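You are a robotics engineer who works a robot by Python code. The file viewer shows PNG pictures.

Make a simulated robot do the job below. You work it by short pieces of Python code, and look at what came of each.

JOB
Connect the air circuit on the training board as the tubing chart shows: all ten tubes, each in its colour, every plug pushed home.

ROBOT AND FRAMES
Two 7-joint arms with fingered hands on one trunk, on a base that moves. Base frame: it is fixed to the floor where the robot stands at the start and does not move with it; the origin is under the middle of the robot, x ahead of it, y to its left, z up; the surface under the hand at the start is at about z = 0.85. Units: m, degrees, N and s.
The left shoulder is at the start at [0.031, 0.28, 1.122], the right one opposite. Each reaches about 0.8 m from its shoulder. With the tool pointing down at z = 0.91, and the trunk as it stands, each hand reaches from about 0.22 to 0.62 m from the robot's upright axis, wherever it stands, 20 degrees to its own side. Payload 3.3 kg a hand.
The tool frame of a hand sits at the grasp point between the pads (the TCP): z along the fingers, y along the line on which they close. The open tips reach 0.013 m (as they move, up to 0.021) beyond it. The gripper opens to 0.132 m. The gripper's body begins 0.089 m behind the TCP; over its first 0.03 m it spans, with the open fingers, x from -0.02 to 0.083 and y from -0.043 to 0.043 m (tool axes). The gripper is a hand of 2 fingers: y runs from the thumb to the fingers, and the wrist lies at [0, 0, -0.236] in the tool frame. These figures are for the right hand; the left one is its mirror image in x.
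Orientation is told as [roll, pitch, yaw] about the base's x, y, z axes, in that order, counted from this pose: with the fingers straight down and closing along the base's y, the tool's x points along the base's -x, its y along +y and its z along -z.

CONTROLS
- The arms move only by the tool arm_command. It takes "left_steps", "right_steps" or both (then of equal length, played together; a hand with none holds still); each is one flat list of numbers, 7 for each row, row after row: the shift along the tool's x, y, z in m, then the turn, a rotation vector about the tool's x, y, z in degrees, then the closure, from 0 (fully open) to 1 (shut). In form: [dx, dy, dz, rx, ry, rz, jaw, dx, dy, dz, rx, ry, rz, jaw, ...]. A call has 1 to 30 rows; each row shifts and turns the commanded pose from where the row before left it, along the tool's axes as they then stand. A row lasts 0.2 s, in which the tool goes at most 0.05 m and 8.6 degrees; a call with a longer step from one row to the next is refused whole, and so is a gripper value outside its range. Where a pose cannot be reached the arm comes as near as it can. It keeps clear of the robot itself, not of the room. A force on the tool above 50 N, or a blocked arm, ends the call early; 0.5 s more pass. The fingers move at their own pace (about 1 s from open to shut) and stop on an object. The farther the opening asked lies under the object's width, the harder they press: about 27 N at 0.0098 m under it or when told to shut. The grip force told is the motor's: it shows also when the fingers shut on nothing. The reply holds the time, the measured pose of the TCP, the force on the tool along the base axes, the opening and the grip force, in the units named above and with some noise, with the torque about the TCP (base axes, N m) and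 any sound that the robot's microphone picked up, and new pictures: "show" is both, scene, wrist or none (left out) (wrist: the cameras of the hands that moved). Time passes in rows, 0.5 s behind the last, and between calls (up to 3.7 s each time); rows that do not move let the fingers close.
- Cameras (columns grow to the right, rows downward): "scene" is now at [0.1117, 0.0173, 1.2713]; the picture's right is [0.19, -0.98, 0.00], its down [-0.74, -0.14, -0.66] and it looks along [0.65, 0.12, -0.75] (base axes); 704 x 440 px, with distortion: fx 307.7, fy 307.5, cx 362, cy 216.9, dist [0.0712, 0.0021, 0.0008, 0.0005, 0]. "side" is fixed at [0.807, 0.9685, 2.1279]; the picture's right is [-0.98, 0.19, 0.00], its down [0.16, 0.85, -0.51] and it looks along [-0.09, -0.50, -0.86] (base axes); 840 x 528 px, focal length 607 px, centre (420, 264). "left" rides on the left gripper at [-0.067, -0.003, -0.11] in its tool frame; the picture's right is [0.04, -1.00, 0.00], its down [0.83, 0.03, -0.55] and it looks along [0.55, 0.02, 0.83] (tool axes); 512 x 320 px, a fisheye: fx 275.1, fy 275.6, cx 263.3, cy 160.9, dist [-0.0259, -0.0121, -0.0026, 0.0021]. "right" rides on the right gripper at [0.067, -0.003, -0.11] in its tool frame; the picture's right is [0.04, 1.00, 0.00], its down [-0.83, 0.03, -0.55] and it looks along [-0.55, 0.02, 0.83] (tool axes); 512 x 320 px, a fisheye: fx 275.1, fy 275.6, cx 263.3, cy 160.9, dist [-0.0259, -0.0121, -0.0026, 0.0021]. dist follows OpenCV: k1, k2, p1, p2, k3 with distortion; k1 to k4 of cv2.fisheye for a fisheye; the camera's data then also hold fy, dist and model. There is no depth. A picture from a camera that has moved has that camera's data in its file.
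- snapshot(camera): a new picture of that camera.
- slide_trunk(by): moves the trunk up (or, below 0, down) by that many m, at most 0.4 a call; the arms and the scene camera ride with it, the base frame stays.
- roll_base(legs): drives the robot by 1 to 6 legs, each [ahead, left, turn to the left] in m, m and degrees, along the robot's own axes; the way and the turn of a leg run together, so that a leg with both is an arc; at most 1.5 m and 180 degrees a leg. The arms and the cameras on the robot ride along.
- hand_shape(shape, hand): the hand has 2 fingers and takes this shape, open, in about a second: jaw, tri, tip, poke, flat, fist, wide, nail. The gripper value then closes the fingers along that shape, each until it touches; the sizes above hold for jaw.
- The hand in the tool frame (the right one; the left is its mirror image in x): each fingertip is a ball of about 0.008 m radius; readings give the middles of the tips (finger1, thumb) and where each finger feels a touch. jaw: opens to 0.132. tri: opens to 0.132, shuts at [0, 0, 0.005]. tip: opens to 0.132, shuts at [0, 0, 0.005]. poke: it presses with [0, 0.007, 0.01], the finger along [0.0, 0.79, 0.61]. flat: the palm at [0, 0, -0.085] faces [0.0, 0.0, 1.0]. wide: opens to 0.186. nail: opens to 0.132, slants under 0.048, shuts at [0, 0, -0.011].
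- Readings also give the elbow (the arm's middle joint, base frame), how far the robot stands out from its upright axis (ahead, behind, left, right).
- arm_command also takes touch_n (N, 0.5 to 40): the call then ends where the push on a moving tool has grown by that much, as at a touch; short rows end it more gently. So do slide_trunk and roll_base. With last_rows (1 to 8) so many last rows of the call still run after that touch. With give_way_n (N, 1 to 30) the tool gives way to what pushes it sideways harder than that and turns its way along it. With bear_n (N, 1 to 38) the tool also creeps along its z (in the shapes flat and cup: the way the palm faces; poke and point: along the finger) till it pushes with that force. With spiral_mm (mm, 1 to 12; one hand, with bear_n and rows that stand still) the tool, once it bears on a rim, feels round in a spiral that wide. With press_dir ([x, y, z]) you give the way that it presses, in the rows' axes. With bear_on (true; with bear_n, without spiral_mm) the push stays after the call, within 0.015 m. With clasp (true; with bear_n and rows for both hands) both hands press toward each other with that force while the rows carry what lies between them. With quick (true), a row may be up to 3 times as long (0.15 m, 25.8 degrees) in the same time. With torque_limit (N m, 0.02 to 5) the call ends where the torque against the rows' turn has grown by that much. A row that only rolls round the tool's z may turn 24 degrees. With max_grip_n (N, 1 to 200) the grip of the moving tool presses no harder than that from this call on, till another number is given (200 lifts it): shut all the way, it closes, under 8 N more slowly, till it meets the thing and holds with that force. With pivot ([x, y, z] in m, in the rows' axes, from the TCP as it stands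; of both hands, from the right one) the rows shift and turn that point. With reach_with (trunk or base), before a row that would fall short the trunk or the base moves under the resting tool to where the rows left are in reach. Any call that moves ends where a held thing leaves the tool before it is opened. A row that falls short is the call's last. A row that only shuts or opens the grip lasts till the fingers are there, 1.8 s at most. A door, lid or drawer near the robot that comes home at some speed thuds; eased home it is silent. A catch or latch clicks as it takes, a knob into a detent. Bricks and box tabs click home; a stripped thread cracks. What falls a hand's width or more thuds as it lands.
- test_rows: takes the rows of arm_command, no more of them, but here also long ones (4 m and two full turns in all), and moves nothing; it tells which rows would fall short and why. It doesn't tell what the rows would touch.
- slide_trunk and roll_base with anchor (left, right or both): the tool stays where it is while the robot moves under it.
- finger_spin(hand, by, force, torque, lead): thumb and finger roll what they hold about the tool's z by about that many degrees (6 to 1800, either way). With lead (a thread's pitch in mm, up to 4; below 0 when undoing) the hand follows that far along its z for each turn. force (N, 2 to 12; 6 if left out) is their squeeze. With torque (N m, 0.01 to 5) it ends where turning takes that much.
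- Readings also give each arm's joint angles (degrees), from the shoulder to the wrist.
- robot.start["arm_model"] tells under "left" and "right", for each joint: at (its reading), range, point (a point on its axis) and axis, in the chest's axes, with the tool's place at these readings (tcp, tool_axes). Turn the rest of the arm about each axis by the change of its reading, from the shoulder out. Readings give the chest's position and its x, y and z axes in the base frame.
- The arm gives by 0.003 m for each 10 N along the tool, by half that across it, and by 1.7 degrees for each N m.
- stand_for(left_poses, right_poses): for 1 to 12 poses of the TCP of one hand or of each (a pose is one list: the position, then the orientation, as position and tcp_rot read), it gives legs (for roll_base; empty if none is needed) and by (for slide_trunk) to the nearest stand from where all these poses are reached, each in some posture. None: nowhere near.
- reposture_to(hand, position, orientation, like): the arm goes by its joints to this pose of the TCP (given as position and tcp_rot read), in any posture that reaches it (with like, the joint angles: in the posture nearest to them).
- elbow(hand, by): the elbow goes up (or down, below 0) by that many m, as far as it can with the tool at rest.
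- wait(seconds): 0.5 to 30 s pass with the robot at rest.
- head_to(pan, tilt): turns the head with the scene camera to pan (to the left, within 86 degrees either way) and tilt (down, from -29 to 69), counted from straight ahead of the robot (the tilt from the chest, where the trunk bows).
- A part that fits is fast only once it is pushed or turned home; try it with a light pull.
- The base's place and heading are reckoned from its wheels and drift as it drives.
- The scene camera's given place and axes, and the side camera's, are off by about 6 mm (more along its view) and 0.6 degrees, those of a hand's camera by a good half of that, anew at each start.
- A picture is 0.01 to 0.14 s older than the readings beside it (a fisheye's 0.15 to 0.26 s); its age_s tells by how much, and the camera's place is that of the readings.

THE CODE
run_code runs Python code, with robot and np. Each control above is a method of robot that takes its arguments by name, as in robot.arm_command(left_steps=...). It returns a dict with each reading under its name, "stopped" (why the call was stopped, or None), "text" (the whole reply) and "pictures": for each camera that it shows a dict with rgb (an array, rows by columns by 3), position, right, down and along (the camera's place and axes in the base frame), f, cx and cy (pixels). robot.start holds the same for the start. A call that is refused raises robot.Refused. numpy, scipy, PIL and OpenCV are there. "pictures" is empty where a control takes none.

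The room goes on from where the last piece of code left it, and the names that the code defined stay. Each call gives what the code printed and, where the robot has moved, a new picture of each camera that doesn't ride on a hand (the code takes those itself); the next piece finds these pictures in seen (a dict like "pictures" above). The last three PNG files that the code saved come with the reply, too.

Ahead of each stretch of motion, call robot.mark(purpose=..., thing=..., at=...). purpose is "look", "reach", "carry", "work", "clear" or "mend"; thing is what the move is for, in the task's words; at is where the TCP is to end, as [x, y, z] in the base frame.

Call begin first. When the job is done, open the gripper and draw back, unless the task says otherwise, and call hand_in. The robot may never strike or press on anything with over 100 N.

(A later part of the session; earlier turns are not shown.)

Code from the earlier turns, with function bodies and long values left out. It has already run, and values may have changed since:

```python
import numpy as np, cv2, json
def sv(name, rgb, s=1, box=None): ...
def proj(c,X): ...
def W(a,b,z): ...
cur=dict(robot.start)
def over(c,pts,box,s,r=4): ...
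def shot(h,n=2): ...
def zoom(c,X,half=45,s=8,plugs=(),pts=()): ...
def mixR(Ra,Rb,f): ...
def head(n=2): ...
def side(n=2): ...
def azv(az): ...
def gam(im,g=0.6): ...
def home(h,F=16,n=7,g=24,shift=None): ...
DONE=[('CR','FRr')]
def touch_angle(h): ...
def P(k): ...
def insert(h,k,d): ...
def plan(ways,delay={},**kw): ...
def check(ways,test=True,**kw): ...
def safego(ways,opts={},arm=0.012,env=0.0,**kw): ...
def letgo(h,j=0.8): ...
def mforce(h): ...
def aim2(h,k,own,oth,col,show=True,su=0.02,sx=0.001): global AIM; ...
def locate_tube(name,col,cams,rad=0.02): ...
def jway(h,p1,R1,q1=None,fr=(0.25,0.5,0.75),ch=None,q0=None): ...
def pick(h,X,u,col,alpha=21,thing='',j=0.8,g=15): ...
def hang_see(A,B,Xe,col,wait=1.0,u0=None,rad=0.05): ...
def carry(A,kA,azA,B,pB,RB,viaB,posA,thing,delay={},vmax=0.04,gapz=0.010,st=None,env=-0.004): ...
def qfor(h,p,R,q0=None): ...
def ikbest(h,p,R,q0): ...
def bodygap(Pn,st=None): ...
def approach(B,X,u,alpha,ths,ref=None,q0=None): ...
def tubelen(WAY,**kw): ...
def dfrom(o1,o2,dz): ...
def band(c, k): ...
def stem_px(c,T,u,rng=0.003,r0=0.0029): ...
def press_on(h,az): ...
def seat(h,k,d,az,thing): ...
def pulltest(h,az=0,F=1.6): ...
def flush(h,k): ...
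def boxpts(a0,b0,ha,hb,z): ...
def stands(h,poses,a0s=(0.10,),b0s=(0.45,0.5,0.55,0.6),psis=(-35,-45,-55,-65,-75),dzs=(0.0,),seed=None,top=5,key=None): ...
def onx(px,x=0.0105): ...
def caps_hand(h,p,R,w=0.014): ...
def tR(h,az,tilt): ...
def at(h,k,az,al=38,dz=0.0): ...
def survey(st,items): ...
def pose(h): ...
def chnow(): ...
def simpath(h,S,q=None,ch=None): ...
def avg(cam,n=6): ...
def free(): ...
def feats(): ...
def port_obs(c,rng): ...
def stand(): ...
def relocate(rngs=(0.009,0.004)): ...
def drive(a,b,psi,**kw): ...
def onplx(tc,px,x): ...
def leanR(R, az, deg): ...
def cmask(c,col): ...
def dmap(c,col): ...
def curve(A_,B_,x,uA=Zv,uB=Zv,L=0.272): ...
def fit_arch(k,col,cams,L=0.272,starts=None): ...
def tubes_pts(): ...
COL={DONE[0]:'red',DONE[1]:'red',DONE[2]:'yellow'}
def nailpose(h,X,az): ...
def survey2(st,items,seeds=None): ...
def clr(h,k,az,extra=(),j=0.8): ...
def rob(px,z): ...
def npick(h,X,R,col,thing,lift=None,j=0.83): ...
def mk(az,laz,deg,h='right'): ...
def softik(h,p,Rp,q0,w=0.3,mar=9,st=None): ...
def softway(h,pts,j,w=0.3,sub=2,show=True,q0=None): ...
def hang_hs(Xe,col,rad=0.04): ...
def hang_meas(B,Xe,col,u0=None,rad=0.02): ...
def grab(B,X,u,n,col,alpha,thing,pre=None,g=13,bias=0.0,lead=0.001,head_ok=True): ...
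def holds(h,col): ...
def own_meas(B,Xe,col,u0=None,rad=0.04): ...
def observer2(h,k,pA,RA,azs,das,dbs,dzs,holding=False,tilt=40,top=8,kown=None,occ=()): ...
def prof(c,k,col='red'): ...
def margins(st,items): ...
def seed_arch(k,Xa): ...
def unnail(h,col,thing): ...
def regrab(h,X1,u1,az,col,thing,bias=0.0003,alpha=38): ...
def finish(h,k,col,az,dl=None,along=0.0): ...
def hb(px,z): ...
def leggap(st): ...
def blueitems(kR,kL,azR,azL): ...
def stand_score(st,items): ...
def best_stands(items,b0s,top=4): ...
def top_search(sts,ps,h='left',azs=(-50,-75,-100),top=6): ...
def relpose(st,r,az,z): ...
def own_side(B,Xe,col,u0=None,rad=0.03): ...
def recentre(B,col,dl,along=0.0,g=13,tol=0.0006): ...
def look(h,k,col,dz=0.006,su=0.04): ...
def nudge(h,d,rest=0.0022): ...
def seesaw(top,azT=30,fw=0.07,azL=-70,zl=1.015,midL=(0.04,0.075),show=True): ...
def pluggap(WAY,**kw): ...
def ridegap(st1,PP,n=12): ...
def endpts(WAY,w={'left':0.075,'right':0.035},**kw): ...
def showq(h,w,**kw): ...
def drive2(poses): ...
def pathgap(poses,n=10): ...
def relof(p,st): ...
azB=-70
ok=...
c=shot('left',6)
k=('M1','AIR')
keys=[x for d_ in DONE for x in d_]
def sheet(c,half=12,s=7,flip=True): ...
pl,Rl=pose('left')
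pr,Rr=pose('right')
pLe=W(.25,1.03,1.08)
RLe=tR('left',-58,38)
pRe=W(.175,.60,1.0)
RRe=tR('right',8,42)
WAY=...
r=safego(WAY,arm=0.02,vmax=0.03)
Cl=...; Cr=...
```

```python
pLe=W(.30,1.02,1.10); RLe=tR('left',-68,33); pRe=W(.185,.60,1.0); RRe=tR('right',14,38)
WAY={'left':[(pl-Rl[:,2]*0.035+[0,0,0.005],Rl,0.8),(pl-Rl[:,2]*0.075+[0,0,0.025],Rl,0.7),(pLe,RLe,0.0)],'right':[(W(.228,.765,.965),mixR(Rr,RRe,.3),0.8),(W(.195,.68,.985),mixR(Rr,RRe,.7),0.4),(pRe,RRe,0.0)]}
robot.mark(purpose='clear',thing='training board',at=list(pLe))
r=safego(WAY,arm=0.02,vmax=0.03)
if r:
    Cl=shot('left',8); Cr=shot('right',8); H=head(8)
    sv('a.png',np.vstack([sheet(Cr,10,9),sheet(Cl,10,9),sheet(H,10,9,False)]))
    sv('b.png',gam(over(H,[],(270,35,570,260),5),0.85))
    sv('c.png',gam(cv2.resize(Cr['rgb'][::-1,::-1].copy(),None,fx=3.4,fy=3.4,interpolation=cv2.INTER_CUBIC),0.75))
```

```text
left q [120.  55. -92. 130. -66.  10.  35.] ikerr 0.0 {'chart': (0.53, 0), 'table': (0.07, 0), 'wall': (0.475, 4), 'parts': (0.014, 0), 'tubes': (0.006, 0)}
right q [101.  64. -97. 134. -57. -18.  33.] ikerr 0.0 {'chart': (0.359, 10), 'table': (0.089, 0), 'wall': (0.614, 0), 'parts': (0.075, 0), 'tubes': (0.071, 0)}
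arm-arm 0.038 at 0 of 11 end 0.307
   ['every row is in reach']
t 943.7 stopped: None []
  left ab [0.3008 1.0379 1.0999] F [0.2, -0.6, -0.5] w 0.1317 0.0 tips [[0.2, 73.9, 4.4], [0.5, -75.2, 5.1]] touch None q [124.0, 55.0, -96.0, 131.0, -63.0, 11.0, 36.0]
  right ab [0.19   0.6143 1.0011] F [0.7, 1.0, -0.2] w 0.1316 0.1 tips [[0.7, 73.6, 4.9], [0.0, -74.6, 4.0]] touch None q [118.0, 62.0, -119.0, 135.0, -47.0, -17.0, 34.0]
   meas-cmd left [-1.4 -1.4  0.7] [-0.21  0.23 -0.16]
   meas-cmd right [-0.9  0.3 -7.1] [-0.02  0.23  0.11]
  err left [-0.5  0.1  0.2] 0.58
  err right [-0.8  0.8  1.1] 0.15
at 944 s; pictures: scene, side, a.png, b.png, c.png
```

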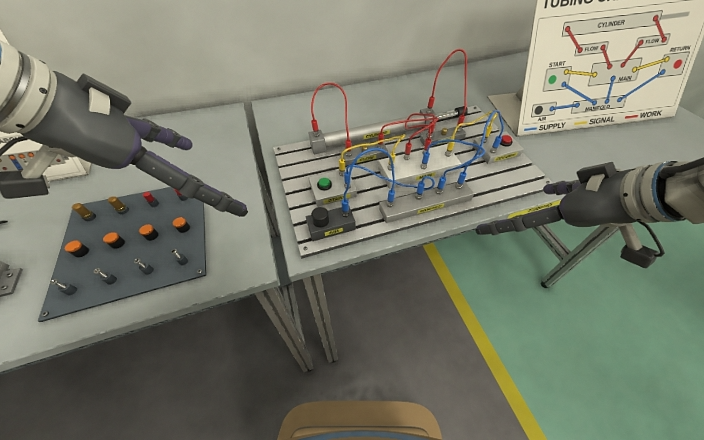

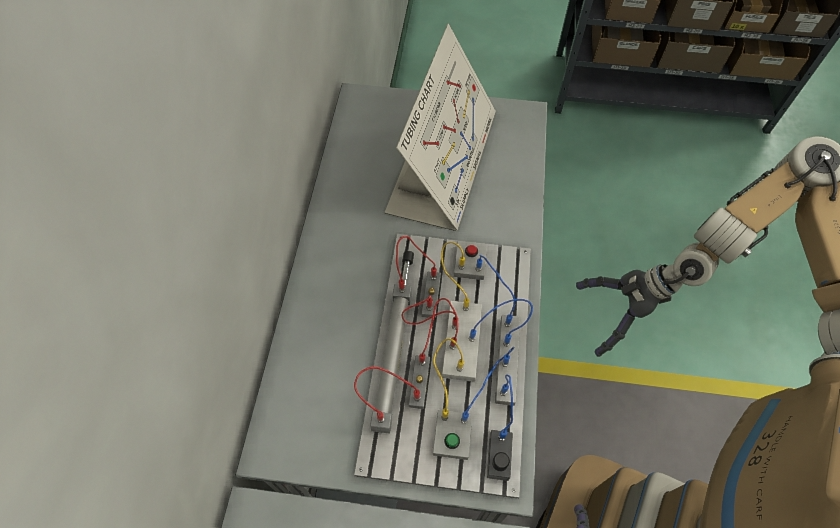

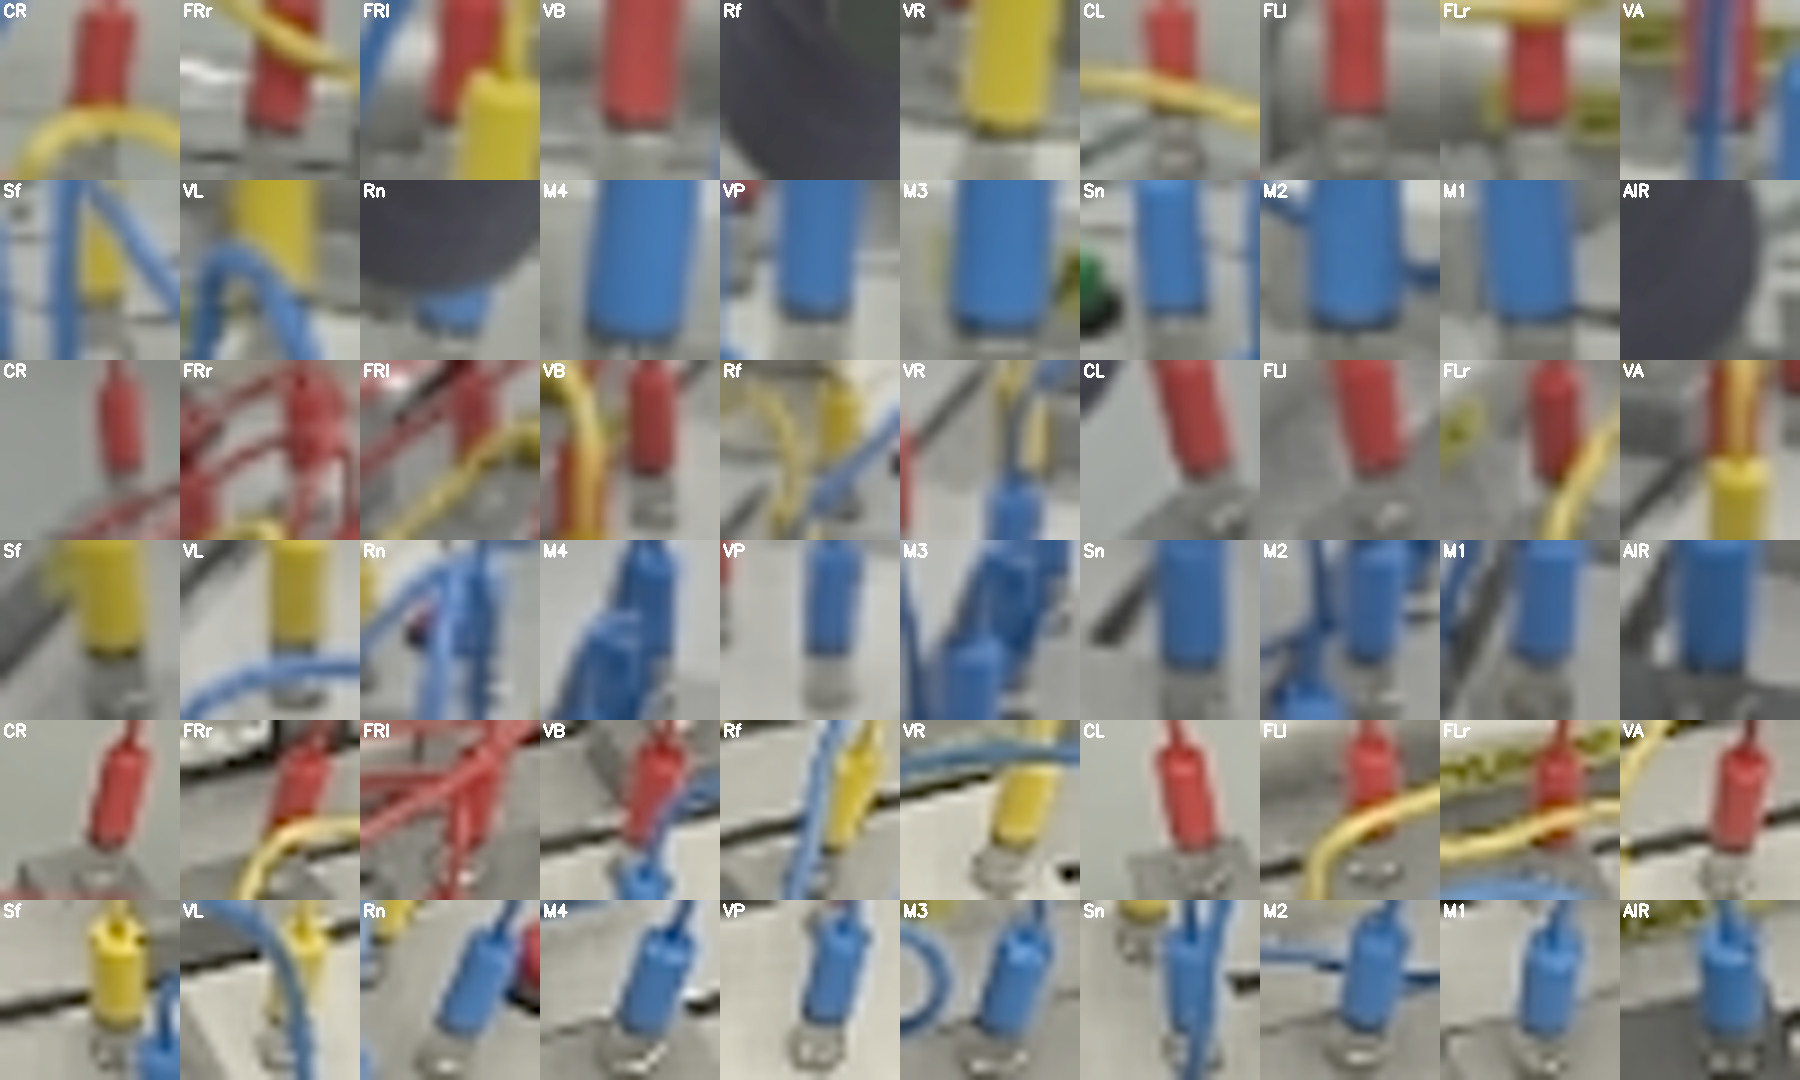

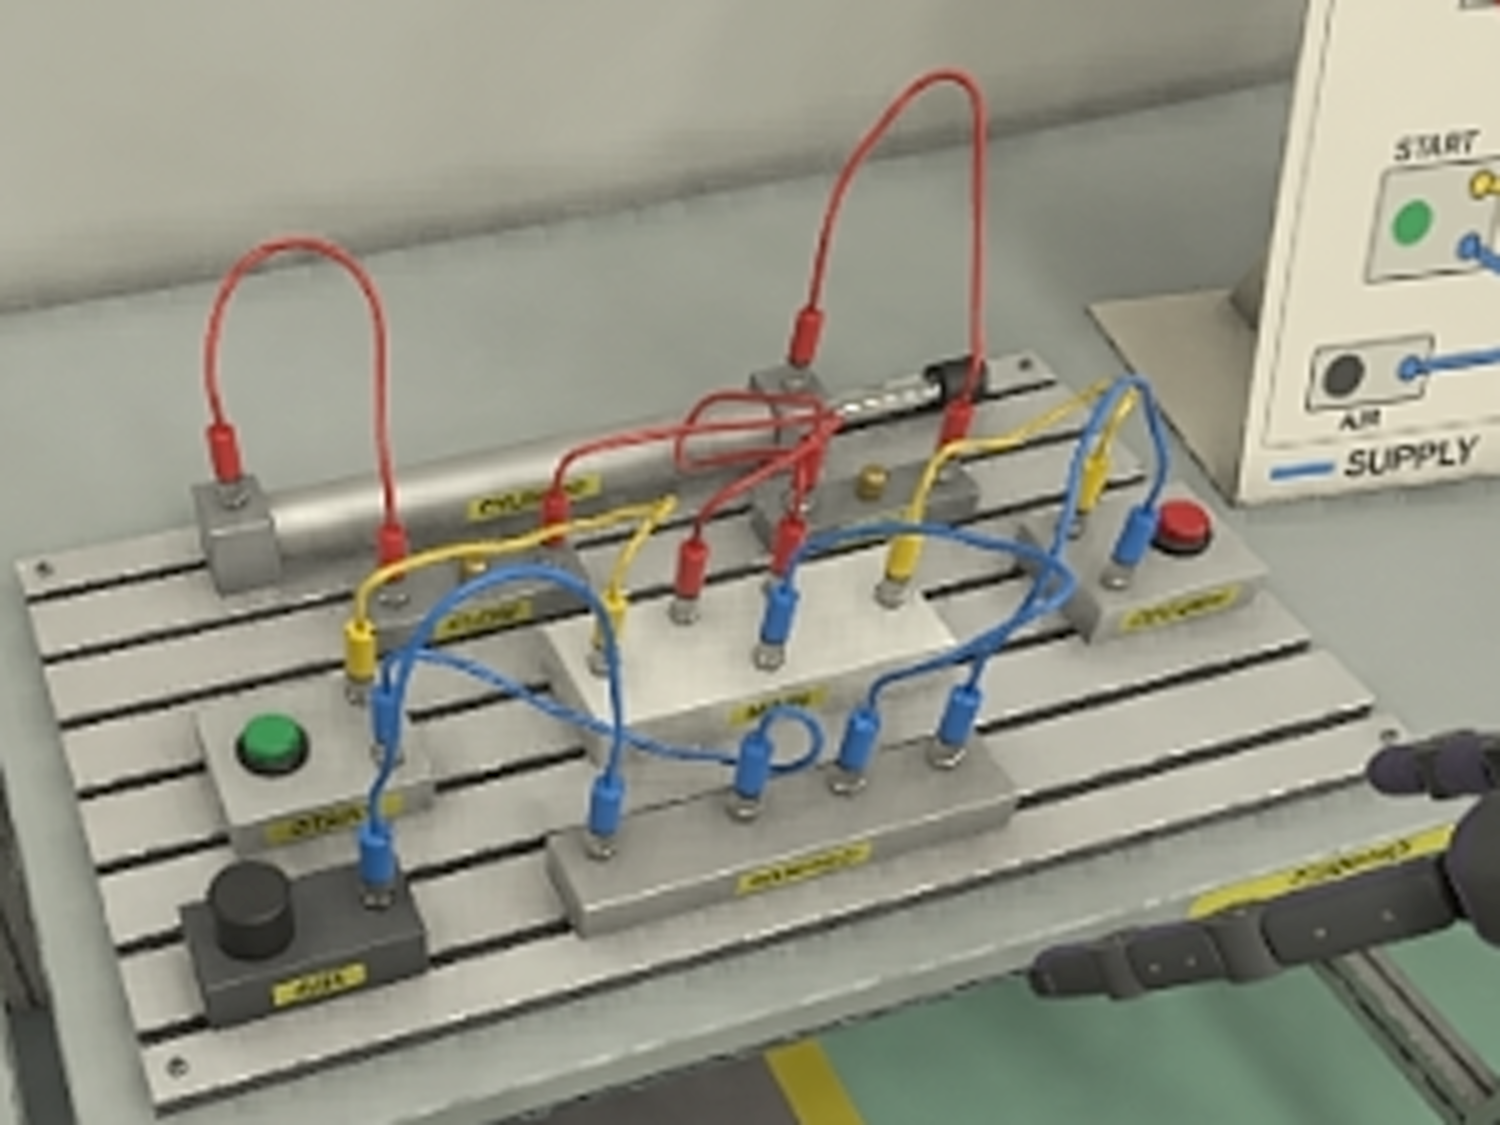

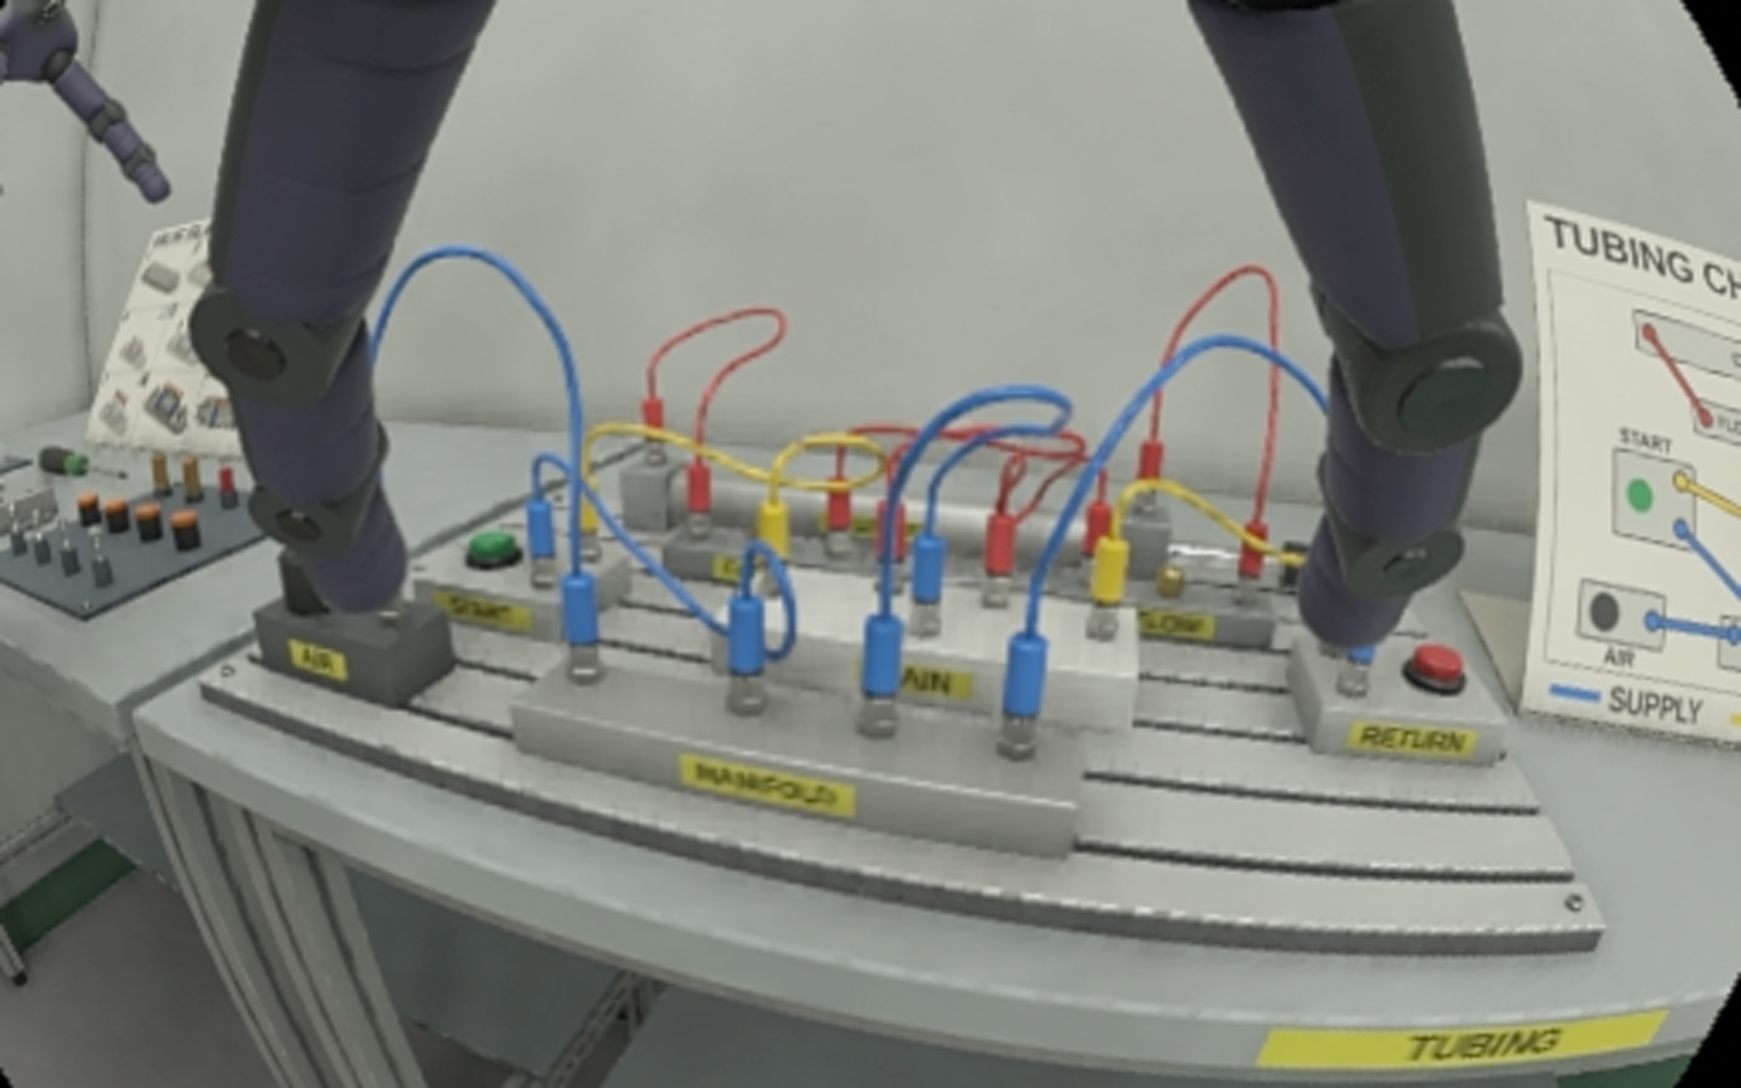

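```python
H=head(10); S_=side(10)
top=np.hstack([gam(zoom(H,(P('Rf')+P('Rn'))/2+[0,0,.005],20,14),0.8),gam(zoom(S_,(P('Rf')+P('Rn'))/2+[0,0,.005],20,14),0.8),gam(zoom(H,P('FRr')+[0,0,.005],20,14),0.8)])
sv('a.png',top); sv('b.png',np.hstack([over(H,[],(520,0,704,140),5),cv2.resize(np.rot90(over(S_,[],(345,225,545,500),4),-1).copy(),(962,700))]))
print(cur['left_grip_width'],cur['right_grip_width'],cur['left_contact_force'],cur['right_contact_force'])
```

```text
0.1317 0.1316 [0.2, -0.6, -0.5] [0.7, 1.0, -0.2]
at 944 s; pictures: a.png, b.png
```

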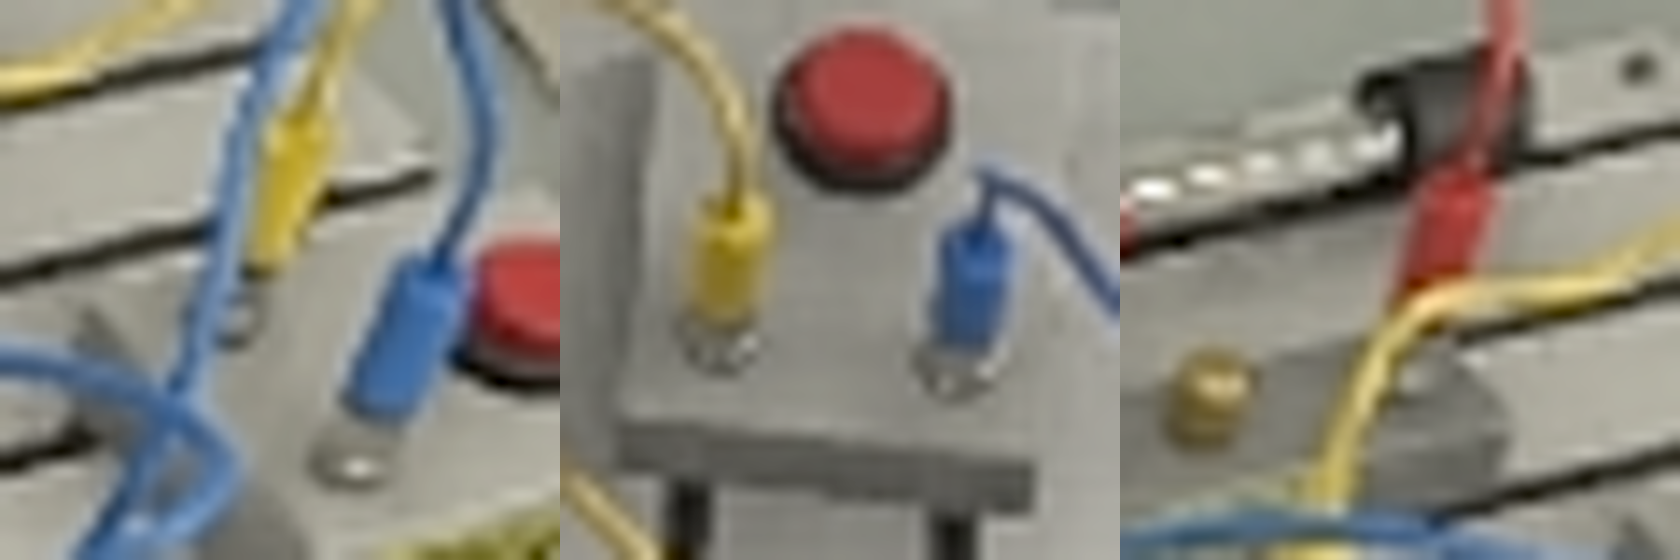

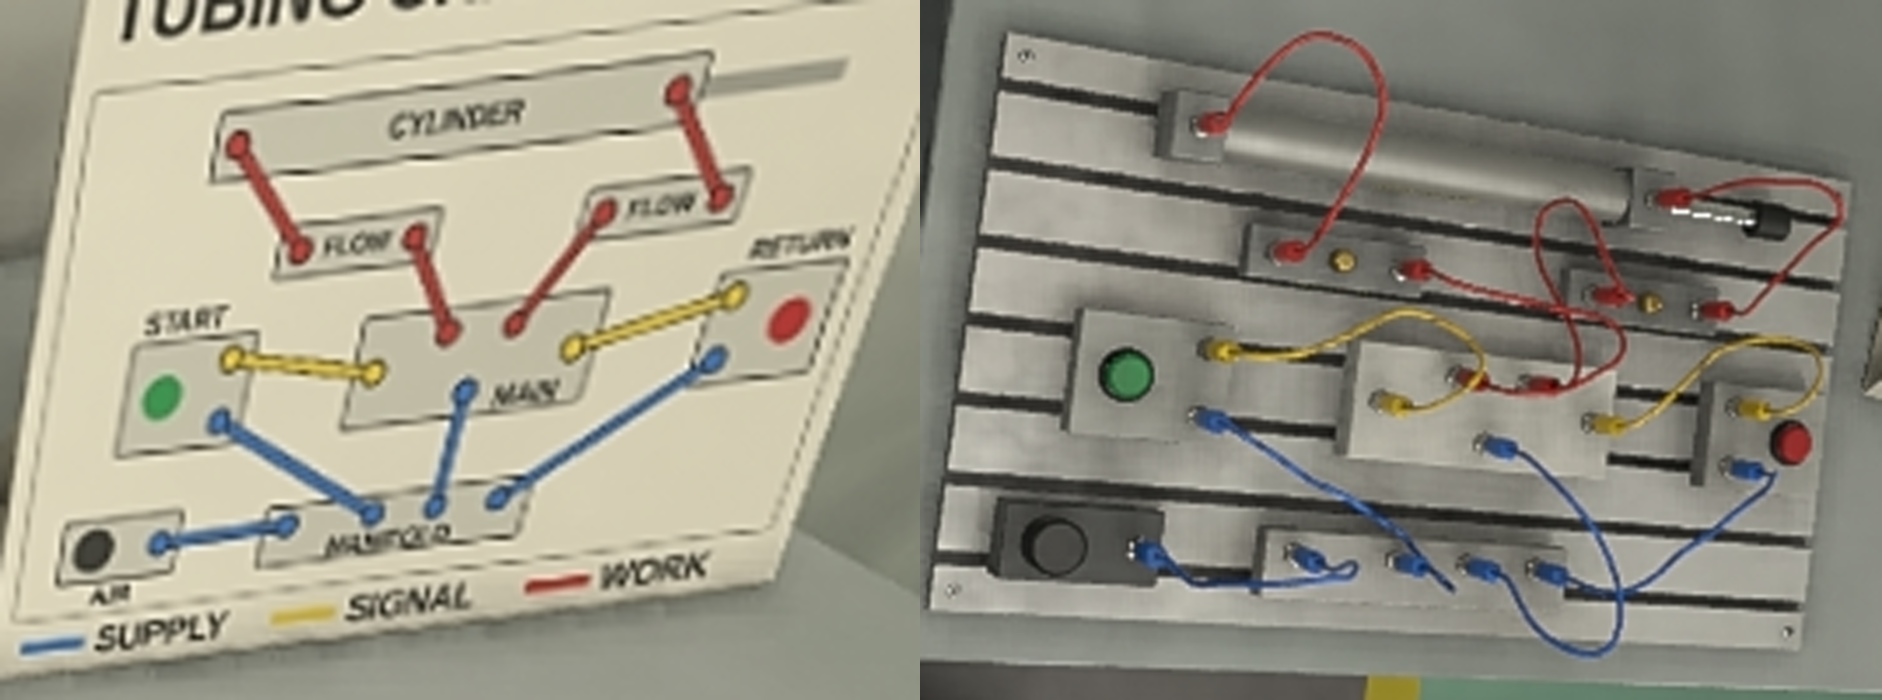

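Request:
hand_in()

```text
Handed in.
```

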